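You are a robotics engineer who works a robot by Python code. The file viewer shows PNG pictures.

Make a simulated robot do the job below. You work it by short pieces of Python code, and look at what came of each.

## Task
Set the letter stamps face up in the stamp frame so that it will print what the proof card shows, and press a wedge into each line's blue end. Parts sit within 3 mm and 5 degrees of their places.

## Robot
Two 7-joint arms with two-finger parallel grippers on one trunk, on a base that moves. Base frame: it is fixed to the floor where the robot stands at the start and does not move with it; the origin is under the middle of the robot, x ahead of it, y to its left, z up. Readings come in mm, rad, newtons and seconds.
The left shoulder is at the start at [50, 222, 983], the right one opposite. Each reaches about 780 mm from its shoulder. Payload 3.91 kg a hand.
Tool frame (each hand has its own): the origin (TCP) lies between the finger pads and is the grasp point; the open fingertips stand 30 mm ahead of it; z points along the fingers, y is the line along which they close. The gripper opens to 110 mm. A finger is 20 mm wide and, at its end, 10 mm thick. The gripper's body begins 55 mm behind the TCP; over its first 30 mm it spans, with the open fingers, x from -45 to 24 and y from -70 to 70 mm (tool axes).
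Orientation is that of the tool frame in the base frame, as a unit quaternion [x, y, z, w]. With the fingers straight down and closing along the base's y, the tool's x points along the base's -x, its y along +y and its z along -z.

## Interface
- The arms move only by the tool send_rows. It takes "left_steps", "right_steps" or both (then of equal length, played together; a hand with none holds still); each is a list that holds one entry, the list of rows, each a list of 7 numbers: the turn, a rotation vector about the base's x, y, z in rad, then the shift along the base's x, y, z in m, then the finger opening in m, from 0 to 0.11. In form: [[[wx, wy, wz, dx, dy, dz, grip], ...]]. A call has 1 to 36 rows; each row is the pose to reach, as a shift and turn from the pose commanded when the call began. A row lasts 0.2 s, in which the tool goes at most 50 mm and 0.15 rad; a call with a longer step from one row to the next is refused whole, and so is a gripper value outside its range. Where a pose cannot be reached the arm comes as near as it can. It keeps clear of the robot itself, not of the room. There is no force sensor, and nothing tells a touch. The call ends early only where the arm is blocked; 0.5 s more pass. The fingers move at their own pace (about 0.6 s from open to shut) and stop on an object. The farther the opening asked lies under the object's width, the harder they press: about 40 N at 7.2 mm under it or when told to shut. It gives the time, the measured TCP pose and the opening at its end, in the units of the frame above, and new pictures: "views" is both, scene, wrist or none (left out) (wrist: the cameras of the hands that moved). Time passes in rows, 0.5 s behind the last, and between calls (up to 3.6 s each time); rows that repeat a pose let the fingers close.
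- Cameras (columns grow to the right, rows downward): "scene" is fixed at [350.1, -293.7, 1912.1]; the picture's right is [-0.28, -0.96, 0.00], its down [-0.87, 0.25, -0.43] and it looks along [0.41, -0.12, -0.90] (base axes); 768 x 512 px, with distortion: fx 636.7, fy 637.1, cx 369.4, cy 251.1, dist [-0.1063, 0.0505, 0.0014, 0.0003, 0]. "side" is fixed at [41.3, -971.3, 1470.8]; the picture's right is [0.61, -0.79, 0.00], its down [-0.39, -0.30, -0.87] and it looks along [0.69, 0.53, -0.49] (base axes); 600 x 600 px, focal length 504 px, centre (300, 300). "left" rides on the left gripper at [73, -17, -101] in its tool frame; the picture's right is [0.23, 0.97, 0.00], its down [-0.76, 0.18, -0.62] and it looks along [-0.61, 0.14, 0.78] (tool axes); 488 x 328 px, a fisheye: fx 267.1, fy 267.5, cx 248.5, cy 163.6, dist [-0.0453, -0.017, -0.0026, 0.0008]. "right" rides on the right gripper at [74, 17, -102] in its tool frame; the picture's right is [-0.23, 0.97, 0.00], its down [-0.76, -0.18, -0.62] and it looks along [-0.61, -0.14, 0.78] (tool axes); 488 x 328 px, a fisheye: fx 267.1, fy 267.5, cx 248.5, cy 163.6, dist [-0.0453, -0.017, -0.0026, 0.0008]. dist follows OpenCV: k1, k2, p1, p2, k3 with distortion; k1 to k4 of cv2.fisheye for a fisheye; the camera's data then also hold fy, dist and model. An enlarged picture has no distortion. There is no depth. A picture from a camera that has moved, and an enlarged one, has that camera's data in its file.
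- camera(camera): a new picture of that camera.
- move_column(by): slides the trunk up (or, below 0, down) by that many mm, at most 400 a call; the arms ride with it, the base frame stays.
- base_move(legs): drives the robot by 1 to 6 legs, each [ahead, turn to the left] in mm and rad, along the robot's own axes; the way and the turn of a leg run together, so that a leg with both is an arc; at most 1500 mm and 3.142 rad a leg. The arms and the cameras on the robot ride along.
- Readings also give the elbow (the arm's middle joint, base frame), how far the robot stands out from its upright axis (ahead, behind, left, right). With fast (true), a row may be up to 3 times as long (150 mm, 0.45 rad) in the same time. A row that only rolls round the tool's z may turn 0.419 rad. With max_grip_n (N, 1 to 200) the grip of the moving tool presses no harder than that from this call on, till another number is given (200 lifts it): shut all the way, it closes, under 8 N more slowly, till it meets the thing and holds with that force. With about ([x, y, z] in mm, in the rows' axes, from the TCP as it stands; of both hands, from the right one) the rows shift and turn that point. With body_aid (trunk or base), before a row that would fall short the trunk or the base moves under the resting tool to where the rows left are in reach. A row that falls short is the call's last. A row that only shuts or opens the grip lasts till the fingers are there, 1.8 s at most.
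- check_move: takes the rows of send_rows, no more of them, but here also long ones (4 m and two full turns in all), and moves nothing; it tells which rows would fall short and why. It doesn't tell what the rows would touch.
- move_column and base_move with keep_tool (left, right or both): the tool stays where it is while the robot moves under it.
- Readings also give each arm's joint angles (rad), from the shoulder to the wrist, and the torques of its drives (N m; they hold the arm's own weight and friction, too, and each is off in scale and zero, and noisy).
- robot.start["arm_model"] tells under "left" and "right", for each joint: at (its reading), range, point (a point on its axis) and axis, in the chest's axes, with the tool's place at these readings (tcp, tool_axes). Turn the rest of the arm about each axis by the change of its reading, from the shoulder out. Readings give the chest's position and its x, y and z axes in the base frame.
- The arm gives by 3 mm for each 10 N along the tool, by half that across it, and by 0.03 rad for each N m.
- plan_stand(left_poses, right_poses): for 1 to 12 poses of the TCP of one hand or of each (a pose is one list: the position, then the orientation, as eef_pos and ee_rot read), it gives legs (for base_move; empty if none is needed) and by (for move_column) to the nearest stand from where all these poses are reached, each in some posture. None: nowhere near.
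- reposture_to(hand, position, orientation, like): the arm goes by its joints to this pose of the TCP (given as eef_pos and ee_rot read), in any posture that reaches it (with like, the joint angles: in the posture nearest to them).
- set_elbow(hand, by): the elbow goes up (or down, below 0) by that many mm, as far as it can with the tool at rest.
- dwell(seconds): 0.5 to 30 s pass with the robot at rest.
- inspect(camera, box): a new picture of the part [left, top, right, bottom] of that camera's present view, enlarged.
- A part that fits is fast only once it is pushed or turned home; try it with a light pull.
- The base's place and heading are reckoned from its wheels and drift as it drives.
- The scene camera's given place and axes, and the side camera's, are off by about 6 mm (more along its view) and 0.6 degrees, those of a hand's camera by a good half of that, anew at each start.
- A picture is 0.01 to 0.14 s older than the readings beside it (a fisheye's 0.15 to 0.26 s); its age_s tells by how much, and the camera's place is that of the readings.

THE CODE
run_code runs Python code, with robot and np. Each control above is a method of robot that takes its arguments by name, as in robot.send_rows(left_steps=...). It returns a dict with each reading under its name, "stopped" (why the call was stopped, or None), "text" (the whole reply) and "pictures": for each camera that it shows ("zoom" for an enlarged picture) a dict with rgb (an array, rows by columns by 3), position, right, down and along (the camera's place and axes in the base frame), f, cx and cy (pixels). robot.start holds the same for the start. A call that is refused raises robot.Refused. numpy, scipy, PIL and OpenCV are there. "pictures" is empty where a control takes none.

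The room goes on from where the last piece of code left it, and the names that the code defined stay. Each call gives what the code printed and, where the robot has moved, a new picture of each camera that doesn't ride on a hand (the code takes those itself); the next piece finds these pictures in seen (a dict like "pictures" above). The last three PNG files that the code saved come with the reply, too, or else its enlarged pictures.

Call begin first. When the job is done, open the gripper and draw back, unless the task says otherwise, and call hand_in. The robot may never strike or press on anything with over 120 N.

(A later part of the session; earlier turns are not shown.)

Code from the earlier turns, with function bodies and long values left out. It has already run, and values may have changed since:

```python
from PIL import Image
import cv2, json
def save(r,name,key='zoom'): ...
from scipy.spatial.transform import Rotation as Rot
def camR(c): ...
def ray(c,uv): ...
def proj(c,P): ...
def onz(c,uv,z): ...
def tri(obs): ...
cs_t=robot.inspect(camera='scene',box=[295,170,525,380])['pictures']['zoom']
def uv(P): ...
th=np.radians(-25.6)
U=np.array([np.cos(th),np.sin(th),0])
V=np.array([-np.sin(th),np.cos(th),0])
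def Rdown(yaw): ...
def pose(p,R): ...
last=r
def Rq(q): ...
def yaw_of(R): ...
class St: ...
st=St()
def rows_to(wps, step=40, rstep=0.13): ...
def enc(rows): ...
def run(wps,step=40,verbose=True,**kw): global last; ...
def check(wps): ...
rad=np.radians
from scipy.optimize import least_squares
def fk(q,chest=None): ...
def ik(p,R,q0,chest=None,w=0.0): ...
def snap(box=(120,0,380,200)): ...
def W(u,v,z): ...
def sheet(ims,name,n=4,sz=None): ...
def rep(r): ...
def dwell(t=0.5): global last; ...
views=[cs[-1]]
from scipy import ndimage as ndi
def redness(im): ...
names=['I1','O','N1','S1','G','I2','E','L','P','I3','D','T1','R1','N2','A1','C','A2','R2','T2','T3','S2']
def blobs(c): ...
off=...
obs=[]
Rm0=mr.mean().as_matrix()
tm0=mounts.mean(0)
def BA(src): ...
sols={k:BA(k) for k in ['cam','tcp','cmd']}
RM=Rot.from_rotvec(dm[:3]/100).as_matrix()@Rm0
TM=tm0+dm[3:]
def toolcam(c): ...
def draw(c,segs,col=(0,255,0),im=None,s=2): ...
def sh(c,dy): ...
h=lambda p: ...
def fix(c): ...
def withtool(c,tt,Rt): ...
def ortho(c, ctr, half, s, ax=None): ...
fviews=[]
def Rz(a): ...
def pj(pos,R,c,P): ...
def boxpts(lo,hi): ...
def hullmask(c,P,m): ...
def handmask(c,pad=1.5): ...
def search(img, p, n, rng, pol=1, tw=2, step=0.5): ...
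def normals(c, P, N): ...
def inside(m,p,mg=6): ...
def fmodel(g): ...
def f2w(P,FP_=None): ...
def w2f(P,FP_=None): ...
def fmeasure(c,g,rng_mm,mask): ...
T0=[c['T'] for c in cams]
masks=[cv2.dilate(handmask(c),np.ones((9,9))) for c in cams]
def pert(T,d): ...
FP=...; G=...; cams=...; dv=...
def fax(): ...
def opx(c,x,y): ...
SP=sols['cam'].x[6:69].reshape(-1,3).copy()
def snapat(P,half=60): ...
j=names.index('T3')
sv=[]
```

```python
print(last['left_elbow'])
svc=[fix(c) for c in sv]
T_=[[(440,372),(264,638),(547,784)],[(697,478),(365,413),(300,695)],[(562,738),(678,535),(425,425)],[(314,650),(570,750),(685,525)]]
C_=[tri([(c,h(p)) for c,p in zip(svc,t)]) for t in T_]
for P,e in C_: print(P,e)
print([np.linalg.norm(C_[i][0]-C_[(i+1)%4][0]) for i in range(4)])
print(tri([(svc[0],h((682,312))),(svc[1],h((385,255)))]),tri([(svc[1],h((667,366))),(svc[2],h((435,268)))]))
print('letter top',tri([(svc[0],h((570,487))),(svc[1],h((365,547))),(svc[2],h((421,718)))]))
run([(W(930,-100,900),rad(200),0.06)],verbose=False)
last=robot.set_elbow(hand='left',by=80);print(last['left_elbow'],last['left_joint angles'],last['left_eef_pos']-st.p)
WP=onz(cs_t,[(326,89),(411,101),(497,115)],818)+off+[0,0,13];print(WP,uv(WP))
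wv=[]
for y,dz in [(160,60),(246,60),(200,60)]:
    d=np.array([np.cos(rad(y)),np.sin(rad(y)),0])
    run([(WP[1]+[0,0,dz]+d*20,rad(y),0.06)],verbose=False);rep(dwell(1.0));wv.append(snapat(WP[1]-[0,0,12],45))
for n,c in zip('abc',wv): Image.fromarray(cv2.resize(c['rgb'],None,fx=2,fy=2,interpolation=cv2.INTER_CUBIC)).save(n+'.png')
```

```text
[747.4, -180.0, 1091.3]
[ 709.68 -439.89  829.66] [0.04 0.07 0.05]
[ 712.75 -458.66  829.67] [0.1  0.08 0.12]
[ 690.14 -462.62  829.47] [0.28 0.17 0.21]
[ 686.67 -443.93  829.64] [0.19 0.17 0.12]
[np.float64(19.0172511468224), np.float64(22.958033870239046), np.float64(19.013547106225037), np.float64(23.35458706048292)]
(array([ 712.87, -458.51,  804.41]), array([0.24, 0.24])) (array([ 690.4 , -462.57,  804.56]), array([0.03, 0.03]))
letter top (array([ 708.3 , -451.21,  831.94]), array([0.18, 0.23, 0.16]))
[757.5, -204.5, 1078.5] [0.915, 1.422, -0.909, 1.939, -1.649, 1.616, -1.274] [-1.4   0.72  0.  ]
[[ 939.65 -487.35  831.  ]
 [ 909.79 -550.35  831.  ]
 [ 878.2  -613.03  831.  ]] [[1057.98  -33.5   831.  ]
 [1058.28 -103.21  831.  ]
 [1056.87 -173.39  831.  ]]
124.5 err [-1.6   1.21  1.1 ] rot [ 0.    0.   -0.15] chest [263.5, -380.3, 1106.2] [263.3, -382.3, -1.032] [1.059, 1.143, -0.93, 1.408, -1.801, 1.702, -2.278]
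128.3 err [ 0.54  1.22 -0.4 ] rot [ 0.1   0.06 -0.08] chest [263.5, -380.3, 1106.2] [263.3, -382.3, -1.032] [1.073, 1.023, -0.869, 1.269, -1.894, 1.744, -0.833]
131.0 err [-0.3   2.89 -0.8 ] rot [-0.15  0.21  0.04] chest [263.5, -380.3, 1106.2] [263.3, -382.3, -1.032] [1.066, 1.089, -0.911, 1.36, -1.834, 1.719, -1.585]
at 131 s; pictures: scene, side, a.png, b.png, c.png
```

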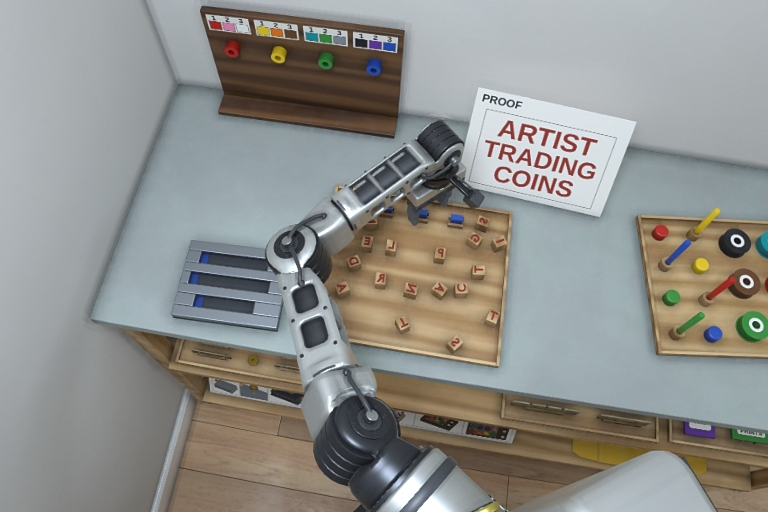

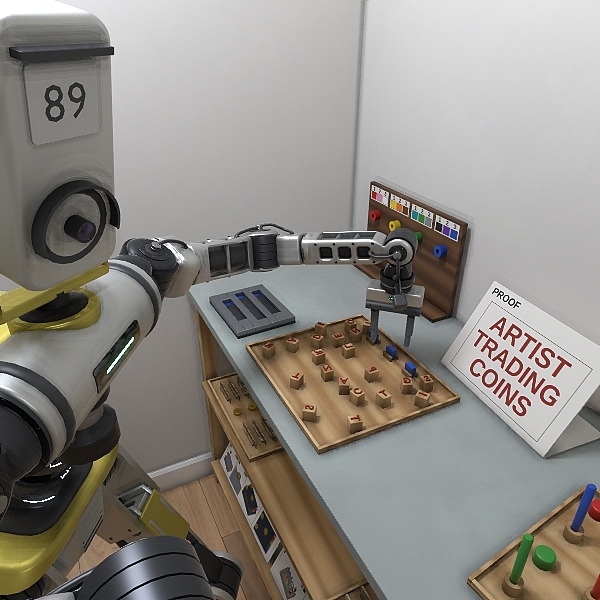

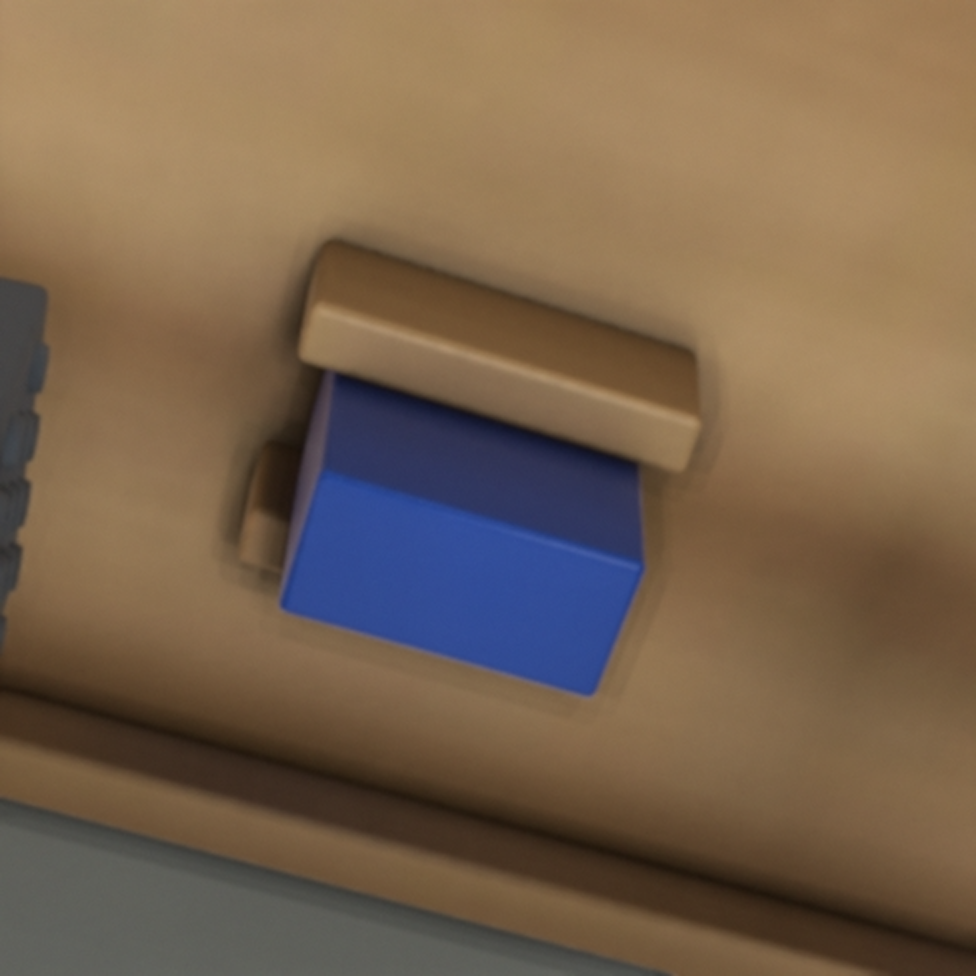

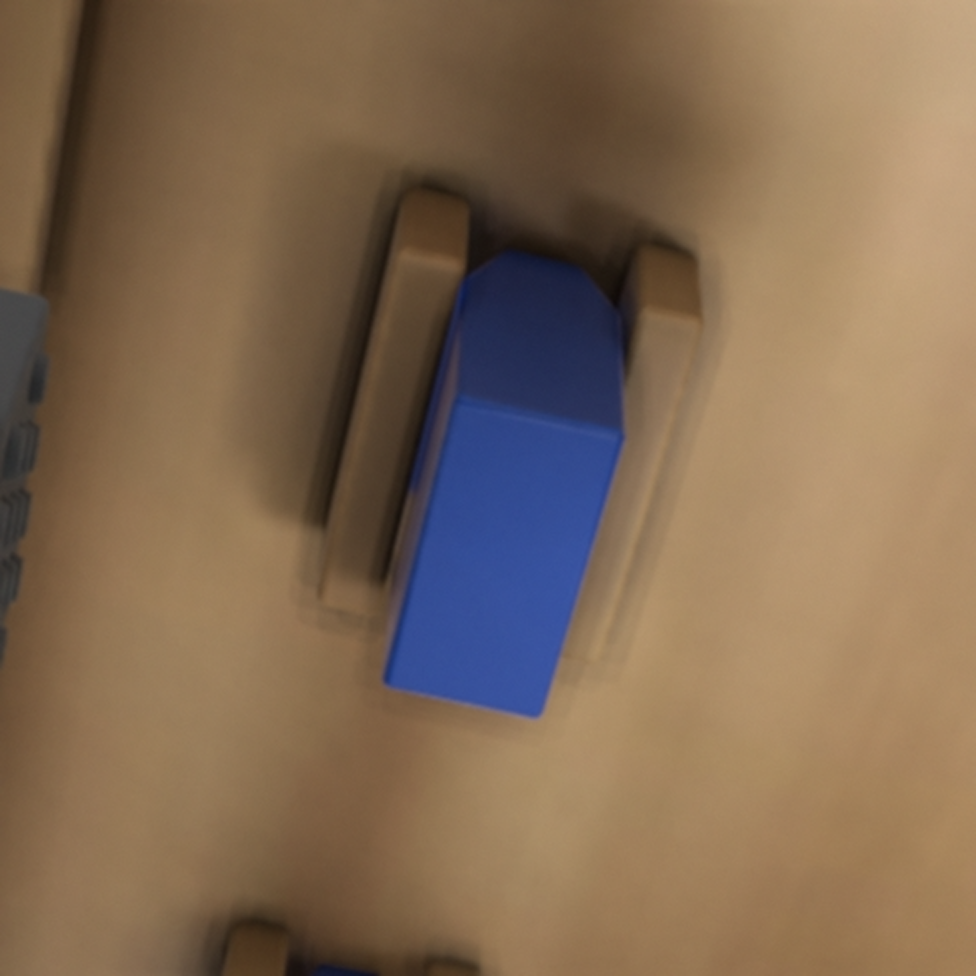

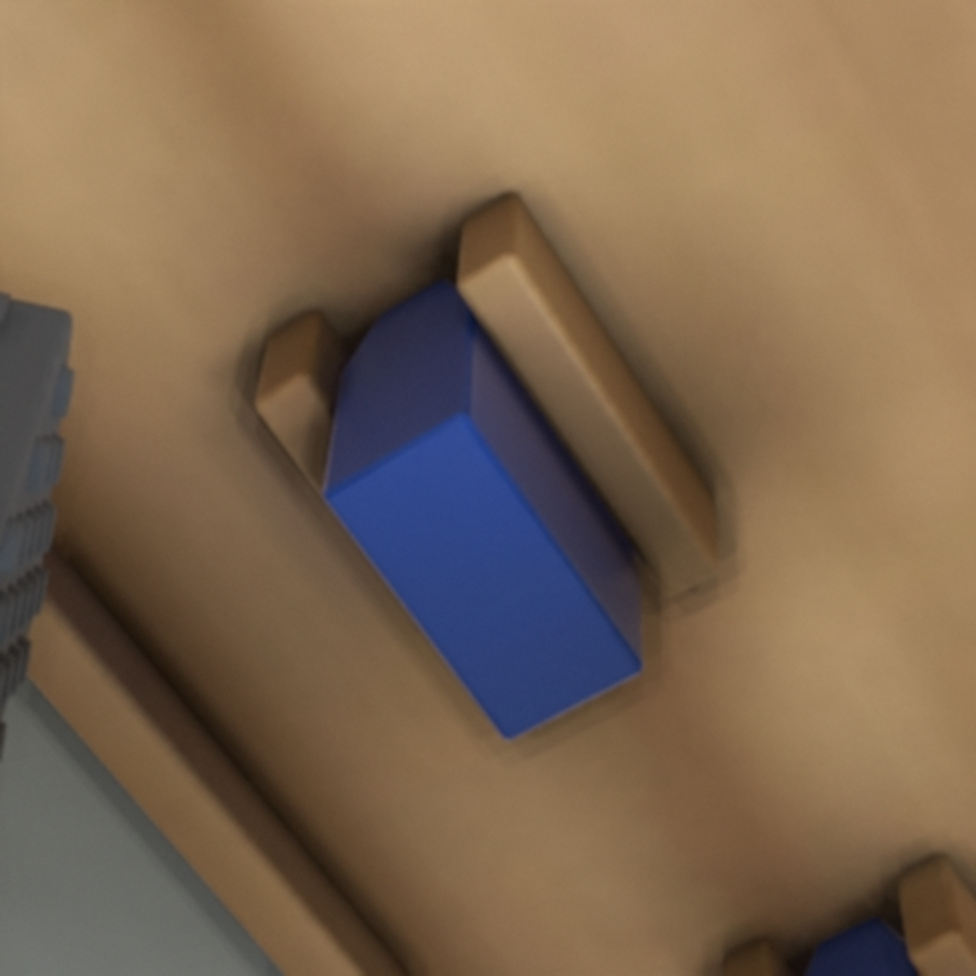

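```python
wvc=[fix(c) for c in wv]
T_=[[(326,472),(625,434),(465,412)],[(643,567),(541,718),(642,668)],[(594,698),(383,684),(508,740)],[(280,608),(456,398),(325,496)]]
C_=[tri([(c,h(p)) for c,p in zip(wvc,t)]) for t in T_]
for P,e in C_: print(uv(P),e)
print([np.linalg.norm(C_[i][0]-C_[(i+1)%4][0]) for i in range(4)])
for a,b in [((579,265),(445,281)),((510,251),(382,313)),((464,280),(342,372)),((700,318),(512,258)),((695,255),(515,192))]:
    P,e=tri([(wvc[1],h(a)),(wvc[2],h(b))]);print(uv(P),e)
# refined cameras of the tray views
def viewcams():
    s=sols['cam'];dmc=s.x[:6];dv=s.x[69:].reshape(-1,6);out=[]
    for c,d in zip(views,dv):
        R1=camR(c)@Rm0.T;t1=c['position']-R1@tm0;Rt=Rot.from_rotvec(d[:3]/100).as_matrix()@R1;tt=t1+d[3:]
        e=dict(c);e['position']=tt+Rt@(tm0+dmc[3:])+[0,0,5.3];e['right'],e['down'],e['along']=(Rt@Rot.from_rotvec(dmc[:3]/100).as_matrix()@Rm0).T;out.append(e)
    return out
vc=viewcams();ims=[]
for j,n in enumerate(names):
    ii=[o[0] for o in obs if o[1]==j];i=min(ii,key=lambda i:np.linalg.norm(vc[i]['position']-SP[j]))
    im=ortho(vc[i],SP[j],(20,20),5);cv2.putText(im,n,(3,18),0,0.7,(255,255,255),2);ims.append(im)
sheet(ims,'a.png',7)
```

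```text
[[1052.54 -116.94  830.06]] [0.41 0.54 0.91]
[[1052.31  -93.77  830.62]] [0.48 0.5  0.92]
[[1063.98  -93.31  830.15]] [0.5  0.56 1.01]
[[1064.11 -116.83  830.26]] [0.67 0.55 1.09]
[np.float64(23.18007615944949), np.float64(11.69652036382301), np.float64(23.52217004924481), np.float64(11.570702337650896)]
[[1055.76 -115.68  802.4 ]] [0.78 0.78]
[[1061.12 -116.    803.15]] [0.56 0.56]
[[1064.41 -115.74  809.44]] [0.49 0.49]
[[1047.61 -118.75  813.7 ]] [0.87 0.87]
[[1047.51 -118.85  802.53]] [0.69 0.69]
at 131 s; pictures: a.png
```

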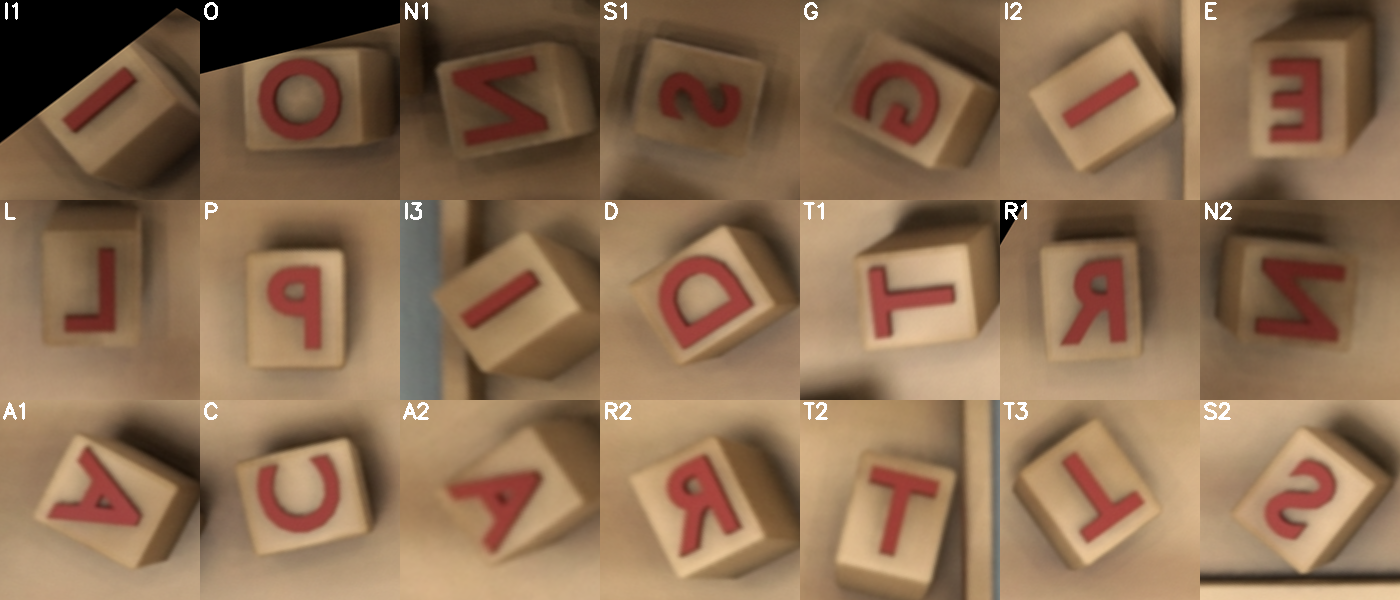

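```python
phi=dict(I1=41,O=2,N1=11,S1=-13,G=150,I2=33,E=90,L=90,P=90,I3=36,D=35,T1=186,R1=94,N2=-5,A1=-29,C=10,A2=32,R2=116,T2=77,T3=-55,S2=52)
ang0=th-np.pi/2  # world angle of picture-right
SC={};SU={};ims=[]
for j,n in enumerate(names):
    ii=sorted([o[0] for o in obs if o[1]==j],key=lambda i:np.linalg.norm(vc[i]['position']-SP[j]))[:3]
    a=ang0+rad(phi[n]);up=np.array([np.cos(a),np.sin(a),0]);lf=np.array([-up[1],up[0],0]);cs_=[]
    for i in ii:
        im=ortho(vc[i],SP[j],(16,16),10,(up,lf));m=redness(im)>0.17
        lab,k=ndi.label(m);m=lab==(1+np.argmax(ndi.sum(m,lab,range(1,k+1))));ys,xs=np.nonzero(m)
        cs_.append([(xs.min()+xs.max()+1)/20-16,(ys.min()+ys.max()+1)/20-16,(xs.max()-xs.min())/10,(ys.max()-ys.min())/10])
    c_=np.median(cs_,0);SC[n]=SP[j]-c_[0]*lf-c_[1]*up;SC[n][2]=830;SU[n]=a
    im=ortho(vc[ii[0]],SC[n],(16,16),6,(up,lf));cv2.rectangle(im,(96-60,96-72),(96+60,96+72),(0,255,0),1);cv2.putText(im,n,(3,18),0,0.7,(255,255,255),2);ims.append(im)
    print(n,SC[n],c_)
sheet(ims,'a.png',7)
WC={'W%d'%(i+1):np.r_[(WP[i]+W(1058.2,-105.2,0)-W(1058.28,-103.21,0))[:2],830] for i in range(3)}
def rect(c,a,x0,x1,y0,y1):
    up=np.array([np.cos(a),np.sin(a)]);rt=np.array([up[1],-up[0]])
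    return np.array([c[:2]+x*rt+y*up for x,y in [(x0,y0),(x1,y0),(x1,y1),(x0,y1)]])
def pdist(A,B):
    def d(A,B):
        Bc=B.astype(np.float32).reshape(-1,1,2);t=np.linspace(0,1,12)[:,None]
        return min(-cv2.pointPolygonTest(Bc,tuple(map(float,p)),True) for i in range(4) for p in A[i]*(1-t)+A[(i+1)%4]*t)
    return min(d(A,B),d(B,A))
intray=set(names);wtray=set(WC)
def clear(n,opening=32,offs=-3):
    F_=[rect(SC[n],SU[n],offs-10,offs+10,s*opening/2,s*(opening/2+10)) for s in (1,-1)]
    o={m:rect(SC[m],SU[m],-10,10,-12,12) for m in intray if m!=n};o.update({m:rect(WC[m],th,-12,12,-6,6) for m in wtray})
    return sorted([(round(min(pdist(f,r) for f in F_),1),m) for m,r in o.items()])[:2]
for n in names: print(n,clear(n),clear(n,offs=3))
```

```text
I1 [ 964.08 -458.02  830.  ] [ 0.05  0.    3.2  15.1 ]
O [ 942.82 -421.53  830.  ] [-0.1  0.  15.9 16.3]
N1 [ 917.15 -452.42  830.  ] [ 0.15  0.   15.   16.3 ]
S1 [ 857.52 -662.39  830.  ] [ 0.03 -0.03  8.95 16.15]
G [ 826.4 -634.4  830. ] [ 0.3  -0.35 14.2  16.1 ]
I2 [ 808.11 -678.37  830.  ] [-0.05 -0.08  3.3  15.85]
E [ 874.08 -432.88  830.  ] [-0.8   0.05  9.5  16.2 ]
L [ 854.21 -475.09  830.  ] [-2.   -1.95  9.5  16.2 ]
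P [ 814.53 -559.86  830.  ] [-1.15  1.6  10.2  15.9 ]
I3 [ 889.59 -372.3   830.  ] [-0.05 -0.15  3.3  16.2 ]
D [ 840.92 -397.18  830.  ] [-0.75 -0.05 15.   16.4 ]
T1 [ 762.22 -618.59  830.  ] [-0.1   2.55 13.4  16.  ]
R1 [ 794.01 -437.49  830.  ] [-1.35  0.3  12.2  16.1 ]
N2 [ 759.13 -485.43  830.  ] [-0.1   0.05 15.2  16.2 ]
A1 [ 745.39 -536.92  830.  ] [ 0.05 -0.75 14.4  15.8 ]
C [ 735.38 -575.21  830.  ] [-0.7 -0.2 13.9 15.9]
A2 [ 794.59 -363.31  830.  ] [ 0.3 -0.8 14.5 15.8]
R2 [ 745.22 -335.7   830.  ] [-1.18  0.33 12.05 15.65]
T2 [ 668.95 -613.86  830.  ] [ 0.05  2.75 13.2  16.  ]
T3 [ 700.42 -451.71  830.  ] [-0.05  2.5  13.3  15.9 ]
S2 [ 639.7  -531.45  830.  ] [ 0.07 -0.08  8.75 15.95]
I1 [(2.3, 'O'), (13.3, 'W1')] [(-0.8, 'O'), (7.3, 'W1')]
O [(-0.8, 'N1'), (5.8, 'I1')] [(-0.8, 'N1'), (11.8, 'I1')]
N1 [(-1.1, 'O'), (11.6, 'W1')] [(-0.2, 'O'), (17.5, 'W1')]
S1 [(12.6, 'W3'), (17.5, 'I2')] [(11.2, 'W3'), (13.3, 'I2')]
G [(11.2, 'I2'), (15.1, 'W3')] [(5.9, 'I2'), (13.7, 'W3')]
I2 [(4.5, 'G'), (23.7, 'S1')] [(9.9, 'G'), (29.5, 'S1')]
E [(4.3, 'D'), (9.2, 'N1')] [(8.0, 'D'), (9.7, 'N1')]
L [(23.9, 'E'), (24.9, 'N1')] [(29.9, 'E'), (30.1, 'N1')]
P [(31.7, 'A1'), (41.4, 'C')] [(31.7, 'A1'), (36.6, 'G')]
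I3 [(26.2, 'E'), (33.2, 'O')] [(22.7, 'E'), (29.4, 'D')]
D [(7.8, 'E'), (23.9, 'A2')] [(12.7, 'E'), (18.0, 'A2')]
T1 [(16.0, 'C'), (39.4, 'P')] [(22.0, 'C'), (37.0, 'I2')]
R1 [(26.3, 'D'), (32.1, 'L')] [(31.0, 'N2'), (31.7, 'L')]
N2 [(10.3, 'A1'), (21.3, 'R1')] [(10.8, 'A1'), (21.3, 'R1')]
A1 [(-0.8, 'C'), (15.3, 'N2')] [(3.3, 'C'), (10.7, 'N2')]
C [(-2.1, 'A1'), (15.1, 'T1')] [(-2.1, 'A1'), (21.0, 'T1')]
A2 [(18.7, 'D'), (27.5, 'R2')] [(21.5, 'R2'), (24.7, 'D')]
R2 [(15.6, 'A2'), (72.9, 'D')] [(12.6, 'A2'), (69.4, 'D')]
T2 [(43.7, 'C'), (45.8, 'S2')] [(48.6, 'S2'), (49.7, 'C')]
T3 [(29.4, 'N2'), (53.2, 'R1')] [(33.3, 'N2'), (53.2, 'R1')]
S2 [(45.7, 'T2'), (63.7, 'T3')] [(45.7, 'T2'), (69.6, 'T3')]
at 131 s; pictures: a.png
```

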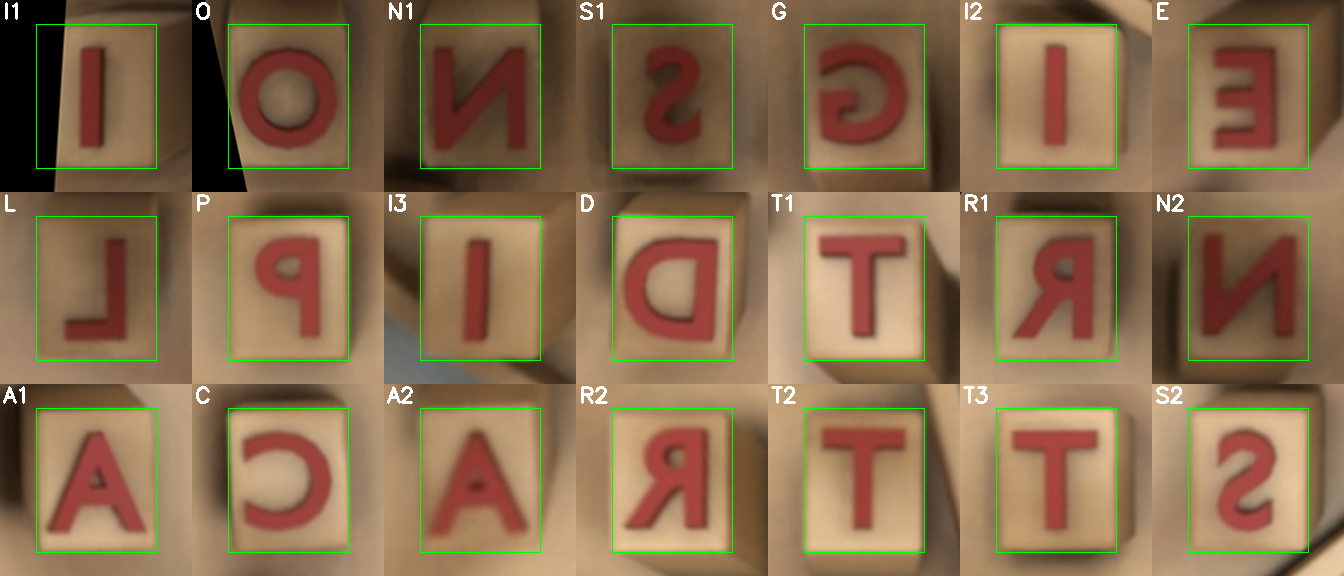

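```python
G=np.array([44.0,12.79,-72.2,-82.2,-62.2,62.2,72.2,52.2,-0.14,12.4])
placed={}  # name -> (x,y) in frame
def woodness(im):
    f=im.astype(np.float32);return (f[...,0]-f[...,2])/(f[...,0]+f[...,2]+20)
def locate(c,held=None,prior=None,rngs=(3.5,1.5,1.0),dbg=False):
    c0=fix(c);T=c0['T'];d=np.zeros(6)
    m=handmask(c0)
    wd=cv2.GaussianBlur(woodness(c['rgb']),(0,0),1);m[np.abs(wd)>0.14]=1
    for (x,y) in placed.values(): hullmask(c0,f2w(boxpts((x-10.5,y-12.5,-1),(x+10.5,y+12.5,16))),m)
    if held is not None: hullmask(toolcam(c),held,m)
    m=cv2.dilate(m,np.ones((9,9)));Pw=f2w(fmodel(G)[0]);cc=c0
    for r_ in rngs:
        idx,q,n,sc=fmeasure(cc,G,r_,m)
        def f(x):
            tt,Rt=pert(T,x);return np.r_[((pj(tt+Rt@TM,Rt@RM,c,Pw[idx])-q)*n).sum(1)/sc/0.25,x[:3]/np.array([0.15,0.15,0.4])*2,x[3:]/np.array([1.5,1.5,0.6])*2]
        s=least_squares(f,d,loss='cauchy');d=s.x;cc=withtool(c,*pert(T,d))
    tt,Rt=cc['T'];cc['F']=(w2f(tt),Rz(FP[3]).T@Rt);cc['d']=d;cc['n']=(len(idx),int((fmodel(G)[2][idx]==2).sum()));cc['res']=np.median(np.abs(s.fun[:len(idx)]))*0.25
    if dbg:
        im=cv2.resize(c['rgb'],None,fx=2,fy=2,interpolation=cv2.INTER_CUBIC)
        for p in proj(cc,Pw[idx]): cv2.circle(im,tuple(np.round((p+0.5)*2-0.5).astype(int)),1,(0,255,0),-1)
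        cc['dbg']=im
    return cc
YP=FP[3]+np.pi+2*np.pi;print(np.degrees(YP))
def tiltF(R): return np.degrees(Rot.from_matrix(R@Rdown(np.pi).T).as_rotvec())
BOX=(150,0,350,190)
run([(W(930,-50,900),rad(300),0.03),(f2w((50,0,75)),YP,0.03)]);run([(f2w((50,0,48)),YP,0.03)]);dwell(0.7)
def meas(tag=''):
    c=locate(snap(BOX),dbg=True);print(tag,'cmd',w2f(st.p),'vis',c['F'][0],'tilt',tiltF(c['F'][1]),'read',w2f(c['tp']),'n',c['n'],'res %.2f'%c['res'],'d',c['d']);return c
c=meas();Image.fromarray(c['dbg']).save('a.png')
for dx,dy,dz in [(0,1,0),(0,1,0),(0,1,0),(0,-1,0),(0,-1,0),(0,-1,0),(0,-1,0),(1,0,0),(1,0,0),(-1,0,0),(-1,0,0),(-1,0,0),(0,0,-3),(0,0,-3),(0,0,-3),(0,0,3)]:
    run([(st.p+Rz(FP[3])@[dx,dy,dz],st.yaw,0.03)],verbose=False);dwell(0.5);c=meas((dx,dy,dz))
print(last['left_elbow'],last['left_joint angles'])
```

```text
427.19150071584386
cmd [ 844.7  -211.44  892.  ] yaw 427.2 err [ 0.8   0.74 -0.1 ] rot(deg) [-0.19 -0.13  0.13] w 29.9 q [0.742, 2.244, -1.375, 1.88, -1.194, 0.983, 1.777]
cmd [ 844.7  -211.44  865.  ] yaw 427.2 err [ 0.3  -0.66  1.7 ] rot(deg) [-0.25 -0.03 -0.03] w 29.9 q [0.747, 2.196, -1.429, 1.871, -1.234, 0.927, 1.801]
 cmd [50.  0. 48.] vis [51.14 -0.88 49.92] tilt [0.72 0.15 0.07] read [50.36  0.58 49.8 ] n (148, 23) res 0.09 d [ 0.   -1.02  0.27 -0.87  0.09 -0.33]
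(0, 1, 0) cmd [50.  1. 48.] vis [50.78  0.63 49.79] tilt [0.73 0.19 0.07] read [49.38  0.6  50.  ] n (143, 19) res 0.08 d [-0.   -0.91  0.27 -0.79  0.1  -0.39]
(0, 1, 0) cmd [50.  2. 48.] vis [49.67  1.28 49.73] tilt [0.83 0.16 0.07] read [50.17  3.11 51.1 ] n (145, 19) res 0.09 d [ 0.01 -1.2   0.24 -1.    0.14 -1.49]
(0, 1, 0) cmd [50.  3. 48.] vis [49.62  2.36 48.71] tilt [0.75 0.19 0.09] read [48.22  2.83 48.7 ] n (143, 18) res 0.09 d [-0.   -1.04  0.26 -0.81 -0.2  -0.4 ]
(0, -1, 0) cmd [50.  2. 48.] vis [49.76  1.31 47.65] tilt [0.76 0.21 0.09] read [48.97  2.6  48.8 ] n (143, 19) res 0.08 d [-0.   -1.11  0.23 -0.57  0.07 -0.95]
(0, -1, 0) cmd [50.  1. 48.] vis [49.72  0.74 48.16] tilt [0.79 0.22 0.1 ] read [48.89  2.02 49.3 ] n (143, 19) res 0.09 d [-0.   -1.16  0.24 -0.57  0.1  -0.88]
(0, -1, 0) cmd [50.  0. 48.] vis [48.98 -0.42 47.99] tilt [0.8  0.23 0.07] read [47.73 -0.63 48.8 ] n (144, 19) res 0.09 d [-0.   -1.24  0.21  0.2  -0.74 -0.75]
(0, -1, 0) cmd [50. -1. 48.] vis [48.99 -1.42 48.12] tilt [0.79 0.22 0.09] read [47.79 -2.34 48.6 ] n (145, 20) res 0.08 d [-0.   -1.1   0.21  0.07 -0.69 -0.14]
(1, 0, 0) cmd [51. -1. 48.] vis [50.13 -2.22 48.1 ] tilt [0.73 0.19 0.08] read [50.43 -1.12 49.5 ] n (144, 21) res 0.08 d [ 0.   -1.06  0.21 -0.47  1.02 -0.75]
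(1, 0, 0) cmd [52. -1. 48.] vis [51.06 -2.13 47.06] tilt [0.72 0.2  0.08] read [50.5  -2.07 48.3 ] n (146, 22) res 0.09 d [-0.   -0.97  0.23 -1.08 -0.34 -1.28]
(-1, 0, 0) cmd [51. -1. 48.] vis [50.36 -1.6  47.2 ] tilt [0.72 0.28 0.1 ] read [49.02 -1.39 47.4 ] n (144, 21) res 0.08 d [-0.01 -1.06  0.41 -0.87 -0.74 -0.64]
(-1, 0, 0) cmd [50. -1. 48.] vis [50.25 -1.63 47.24] tilt [0.73 0.29 0.11] read [48.89 -1.34 47.4 ] n (144, 21) res 0.08 d [-0.01 -1.07  0.42 -0.89 -0.73 -0.65]
(-1, 0, 0) cmd [49. -1. 48.] vis [48.76 -1.9  47.68] tilt [0.76 0.3  0.1 ] read [47.3  -1.68 48.8 ] n (145, 20) res 0.08 d [-0.01 -1.11  0.4  -0.83 -0.26 -1.02]
(0, 0, -3) cmd [49. -1. 45.] vis [48.87 -1.75 44.61] tilt [0.68 0.25 0.11] read [47.71 -1.62 45.4 ] n (144, 21) res 0.08 d [-0.01 -0.88  0.3  -1.11 -0.3  -0.38]
(0, 0, -3) cmd [49. -1. 42.] vis [49.34 -1.75 41.46] tilt [0.68 0.23 0.1 ] read [48.15 -0.35 42.8 ] n (138, 21) res 0.08 d [-0.   -0.92  0.39 -0.82 -0.31 -1.9 ]
(0, 0, -3) cmd [49. -1. 39.] vis [49.13 -1.67 39.22] tilt [0.69 0.19 0.1 ] read [48.36 -0.58 39.7 ] n (138, 21) res 0.09 d [ 0.01 -0.96  0.24 -1.1  -0.78 -0.98]
(0, 0, 3) cmd [49. -1. 42.] vis [49.37 -1.66 41.22] tilt [0.71 0.13 0.08] read [47.41 -0.66 41.9 ] n (137, 21) res 0.09 d [ 0.01 -0.92  0.28 -0.81  0.1  -0.68]
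[646.1, -90.1, 1220.9] [0.738, 2.183, -1.45, 1.866, -1.239, 0.899, 1.799]
at 156 s; pictures: scene, side, a.png
```

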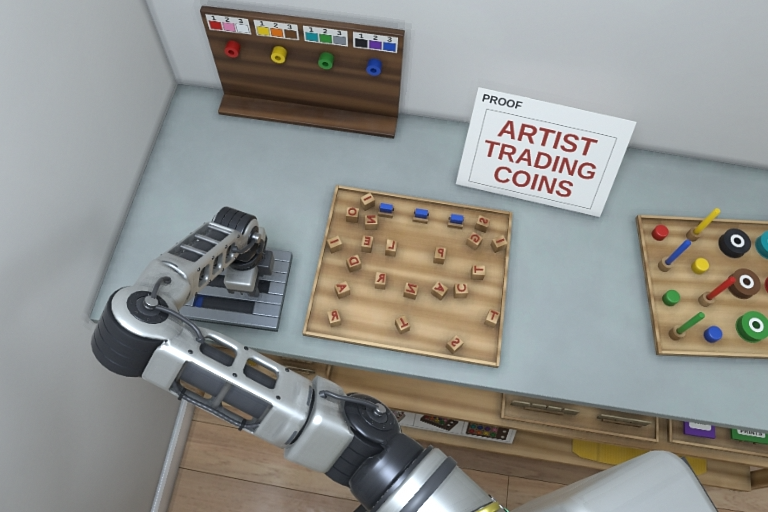

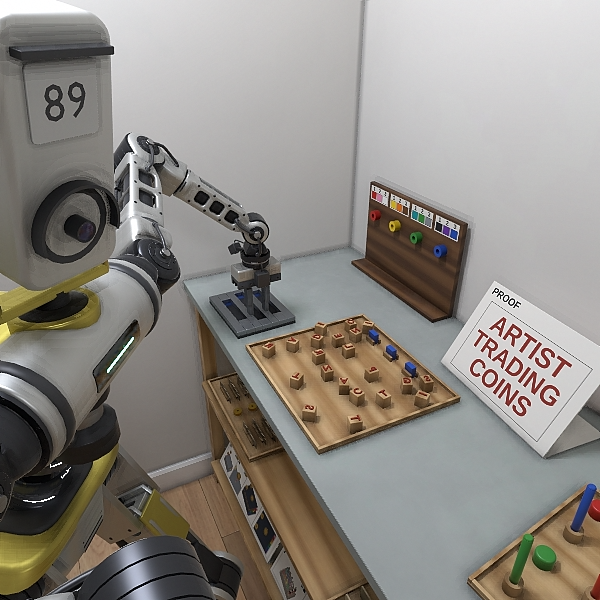

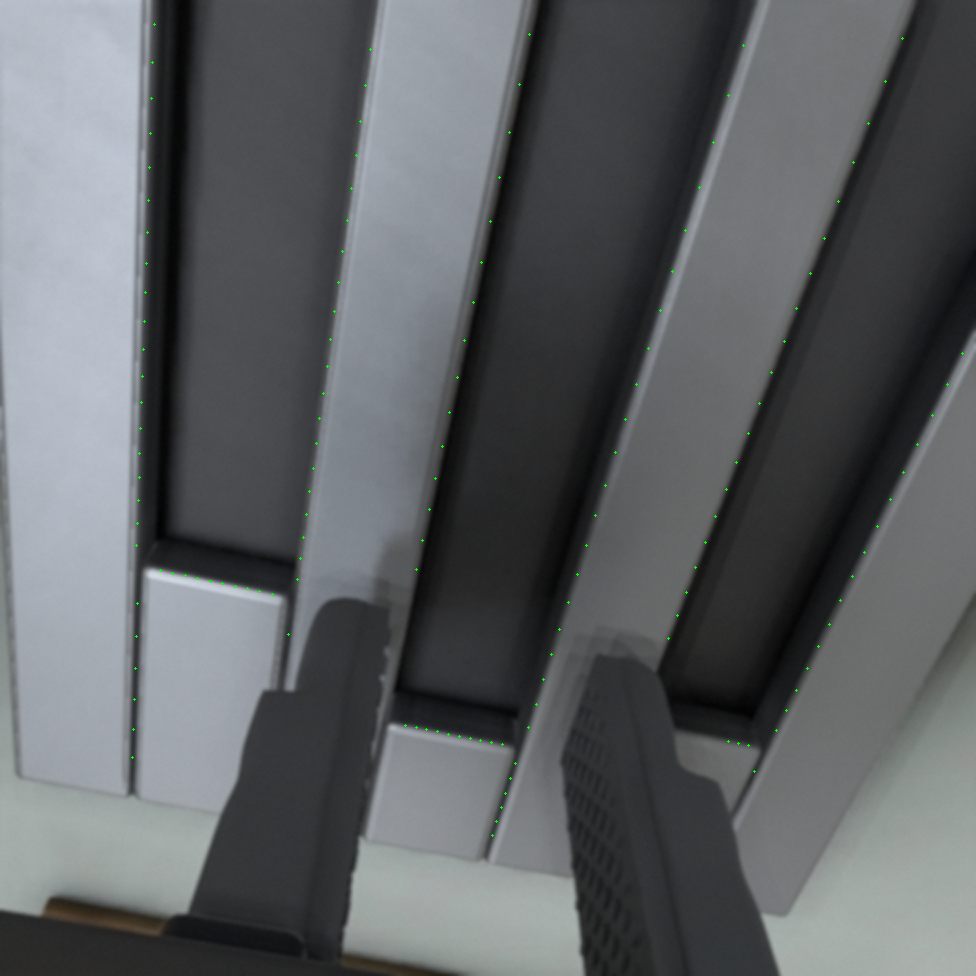

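```python
def irls(f_edge,f_prior,x0,it=4):
    x=x0.copy()
    for _ in range(it):
        w=1/np.sqrt(1+f_edge(x)**2)
        x=least_squares(lambda x:np.r_[w*f_edge(x),f_prior(x)],x,method='lm').x
    return x
def locate(c,held=None,rngs=(3.5,1.5,1.0),dbg=False):
    c0=fix(c);T=c0['T'];d=np.zeros(6)
    m=handmask(c0)
    wd=cv2.GaussianBlur(woodness(c['rgb']),(0,0),1);m[wd>0.14]=1
    for (x,y) in placed.values(): hullmask(c0,f2w(boxpts((x-10.5,y-12.5,-1),(x+10.5,y+12.5,16))),m)
    if held is not None: hullmask(toolcam(c),held,m)
    m=cv2.dilate(m,np.ones((9,9)));Pw=f2w(fmodel(G)[0]);cc=c0
    for r_ in rngs:
        idx,q,n,sc=fmeasure(cc,G,r_,m)
        def fe(x):
            tt,Rt=pert(T,x);return ((pj(tt+Rt@TM,Rt@RM,c,Pw[idx])-q)*n).sum(1)/sc/0.3
        d=irls(fe,lambda x:np.r_[x[:3]/np.array([0.15,0.15,0.4]),x[3:]/np.array([1.5,1.5,0.6])]*3,d);cc=withtool(c,*pert(T,d))
    tt,Rt=cc['T'];cc['F']=(w2f(tt),Rz(FP[3]).T@Rt);cc['d']=d;cc['n']=(len(idx),int((fmodel(G)[2][idx]==2).sum()));cc['res']=np.median(np.abs(fe(d)))*0.3
    if dbg:
        im=cv2.resize(c['rgb'],None,fx=2,fy=2,interpolation=cv2.INTER_CUBIC)
        for p in proj(cc,Pw[idx]): cv2.circle(im,tuple(np.round((p+0.5)*2-0.5).astype(int)),1,(0,255,0),-1)
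        cc['dbg']=im
    return cc
c=meas()
def letter_at(c,P):
    im=ortho(c,P,(14,14),8);s=redness(im);m=s>0.14
    lab,k=ndi.label(m)
    if k==0: return None
    m=lab==(1+np.argmax(ndi.sum(m,lab,range(1,k+1))));d=ndi.binary_dilation(m,iterations=5)
    w=np.clip((s-0.04)/(np.percentile(s[m],70)-0.04),0,1)*d;cy,cx=ndi.center_of_mass(w)
    return P-((cx+0.5)/8-14)*V-((cy+0.5)/8-14)*U
PB=(195,75,305,185)
ZT=895
def approach(n,yaw,offs=3.0,g=0.032,zs=(868,868)):
    # offs: TCP is offs mm along tool x from the stamp's centre
    j=names.index(n);tgt=SC[n]+offs*Rdown(yaw)[:,0]
    up=st.p.copy();up[2]=max(up[2],ZT)
    run([(up,st.yaw,st.g,20),(np.r_[tgt[:2],ZT],yaw,g),(np.r_[tgt[:2],875],yaw,g,10)],verbose=False);dwell(0.5)
    for it in range(5):
        c=fix(snap(PB));L=letter_at(c,SP[j]);dl=L-SP[j];e=np.r_[(tgt+dl-c['T'][0])[:2],(868-c['T'][0][2])]
        print(' ',n,'letter off',dl[:2],'err',e)
        assert np.linalg.norm(dl)<4
        if np.abs(e[:2]).max()<0.6 and abs(e[2])<1.2: break
        run([(st.p+e*[0.9,0.9,1],yaw,g,10)],verbose=False);dwell(0.5)
    return c
def pickyaw(n,near=300):
    y=np.degrees(SU[n])+90;return rad(y+360*np.round((near-y)/360))
c=approach('T3',pickyaw('T3'))
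def boxsegs(P): return [(P[a],P[b]) for a in range(8) for b in range(a+1,8) if bin(a^b).count('1')==1]
def stampbox(n): return boxpts((-11.8,-9.9,-26),(11.8,9.9,0))@Rz(SU[n]).T+SC[n]
Image.fromarray(draw(c,boxsegs(stampbox('T3')))).save('a.png')
print(last['left_elbow'],last['left_joint angles'])
```

```text
cmd [49. -1. 42.] vis [48.91 -1.31 41.6 ] tilt [ 0.23 -0.07  0.02] read [47.41 -0.66 41.9 ] n (139, 21) res 0.11 d [-0.   -0.01  0.18 -0.31  0.39 -0.3 ]
  T3 letter off [0.56 0.26] err [-0.77 -0.25 -7.58]
  T3 letter off [0.02 0.84] err [ 0.83  0.05 -0.27]
  T3 letter off [0.36 0.38] err [ 0.05  0.16 -0.04]
[747.1, -171.5, 1105.3] [0.658, 1.567, -0.86, 2.327, -1.716, 1.428, 0.393]
at 163 s; pictures: scene, side, a.png
```

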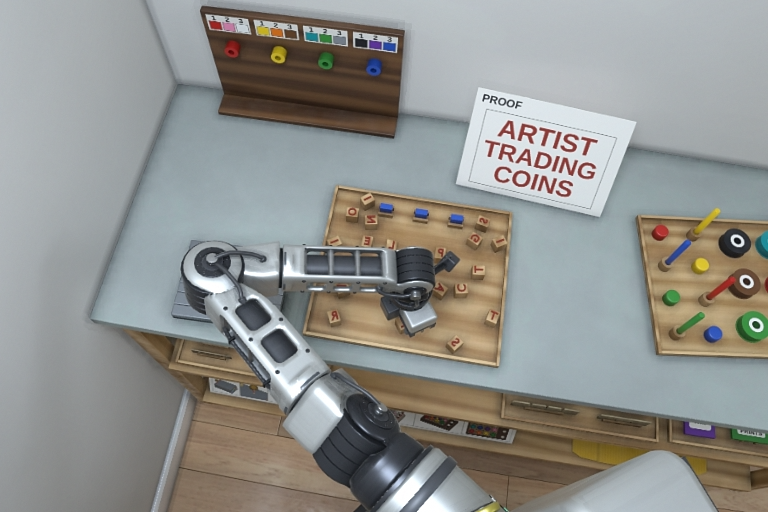

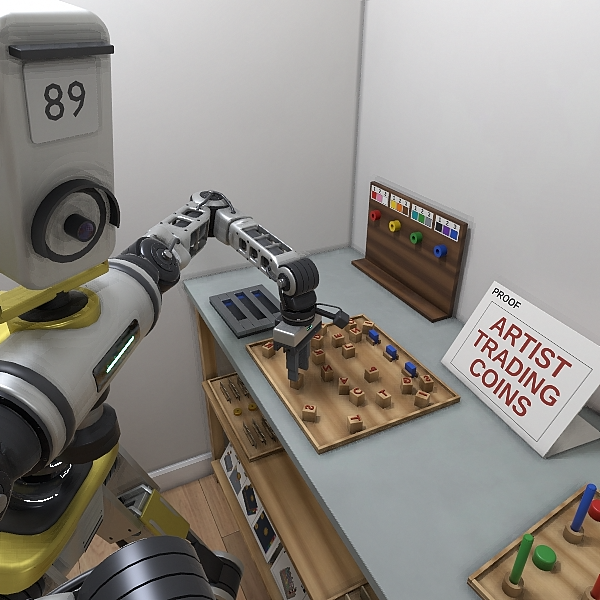

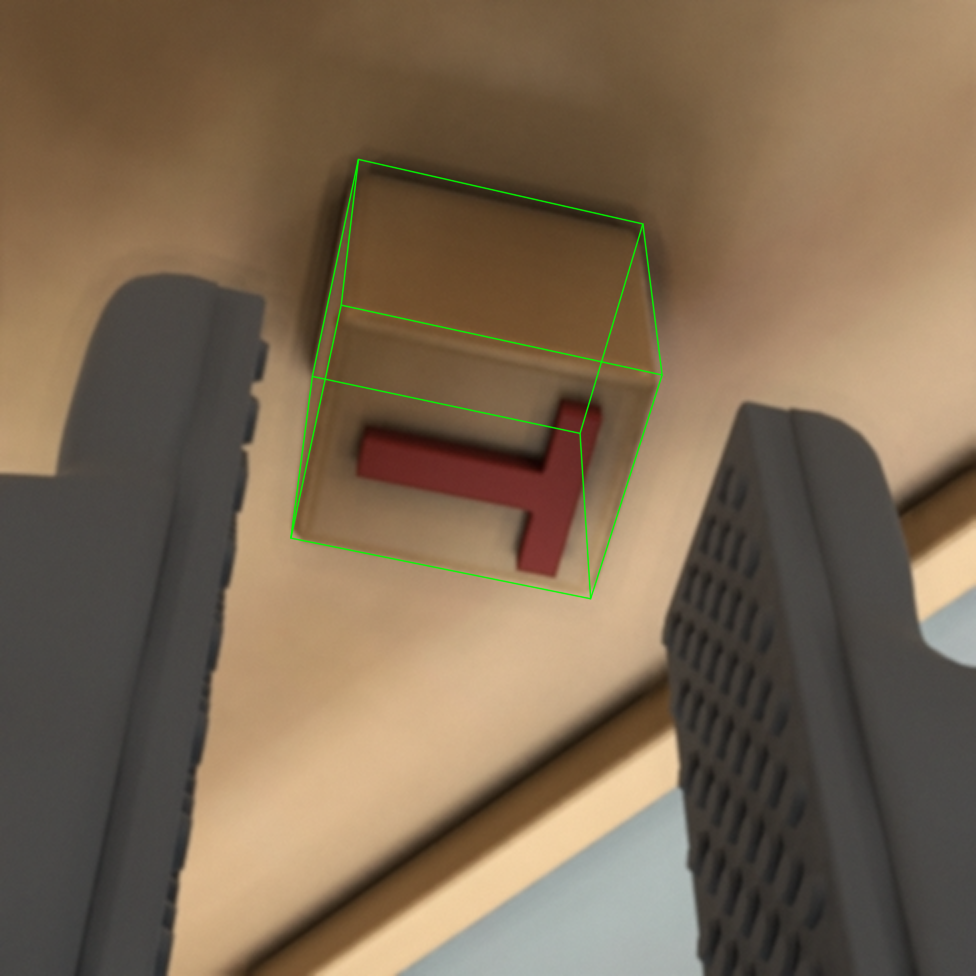

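```python
def grasp(depth=19,force=20):
    g=st.g;run([(st.p-[0,0,depth],st.yaw,g,6)],verbose=False);dwell(0.5)
    c0=fix(snap(PB))
    run([(st.p,st.yaw,0.0),(st.p,st.yaw,0.0),(st.p,st.yaw,0.0)],verbose=False,max_grip_n=force);dwell(0.5)
    c1=fix(snap(PB));print('  grasp z %.1f width %.1f'%(c1['T'][0][2],last['left_width']))
    return c0,c1
c0,c1=grasp()
Image.fromarray(draw(c1,boxsegs(stampbox('T3')))).save('a.png')
run([(st.p+[0,0,12],st.yaw,0,6),(np.r_[st.p[:2],ZT+5],st.yaw,0,20)])
run([(f2w((40,0,80)),YP,0),(f2w((40,0,60)),YP,0,10)]);dwell(0.5)
hc=snap(PB)
Image.fromarray(draw(toolcam(hc),boxsegs(boxpts((-12.9,-11.8,19),(6.9,11.8,45))))).save('b.png')
Image.fromarray(np.clip(woodness(hc['rgb'])*500+60,0,255).astype(np.uint8)).save('c.png')
```

```text
grasp z 850.3 width 22.8
cmd [ 700.96 -454.85  900.  ] yaw 279.4 err [ 0.14  1.35 -0.1 ] rot(deg) [ 0.03 -0.32 -0.07] w 22.8 q [0.71, 1.593, -0.791, 2.346, -1.616, 1.503, 0.382]
cmd [ 848.58 -202.22  877.  ] yaw 427.2 err [ 1.32  2.02 -1.2 ] rot(deg) [0.1  0.06 0.22] w 22.8 q [0.745, 2.211, -1.426, 1.836, -1.196, 0.949, 1.747]
at 173 s; pictures: scene, side, a.png, b.png, c.png
```

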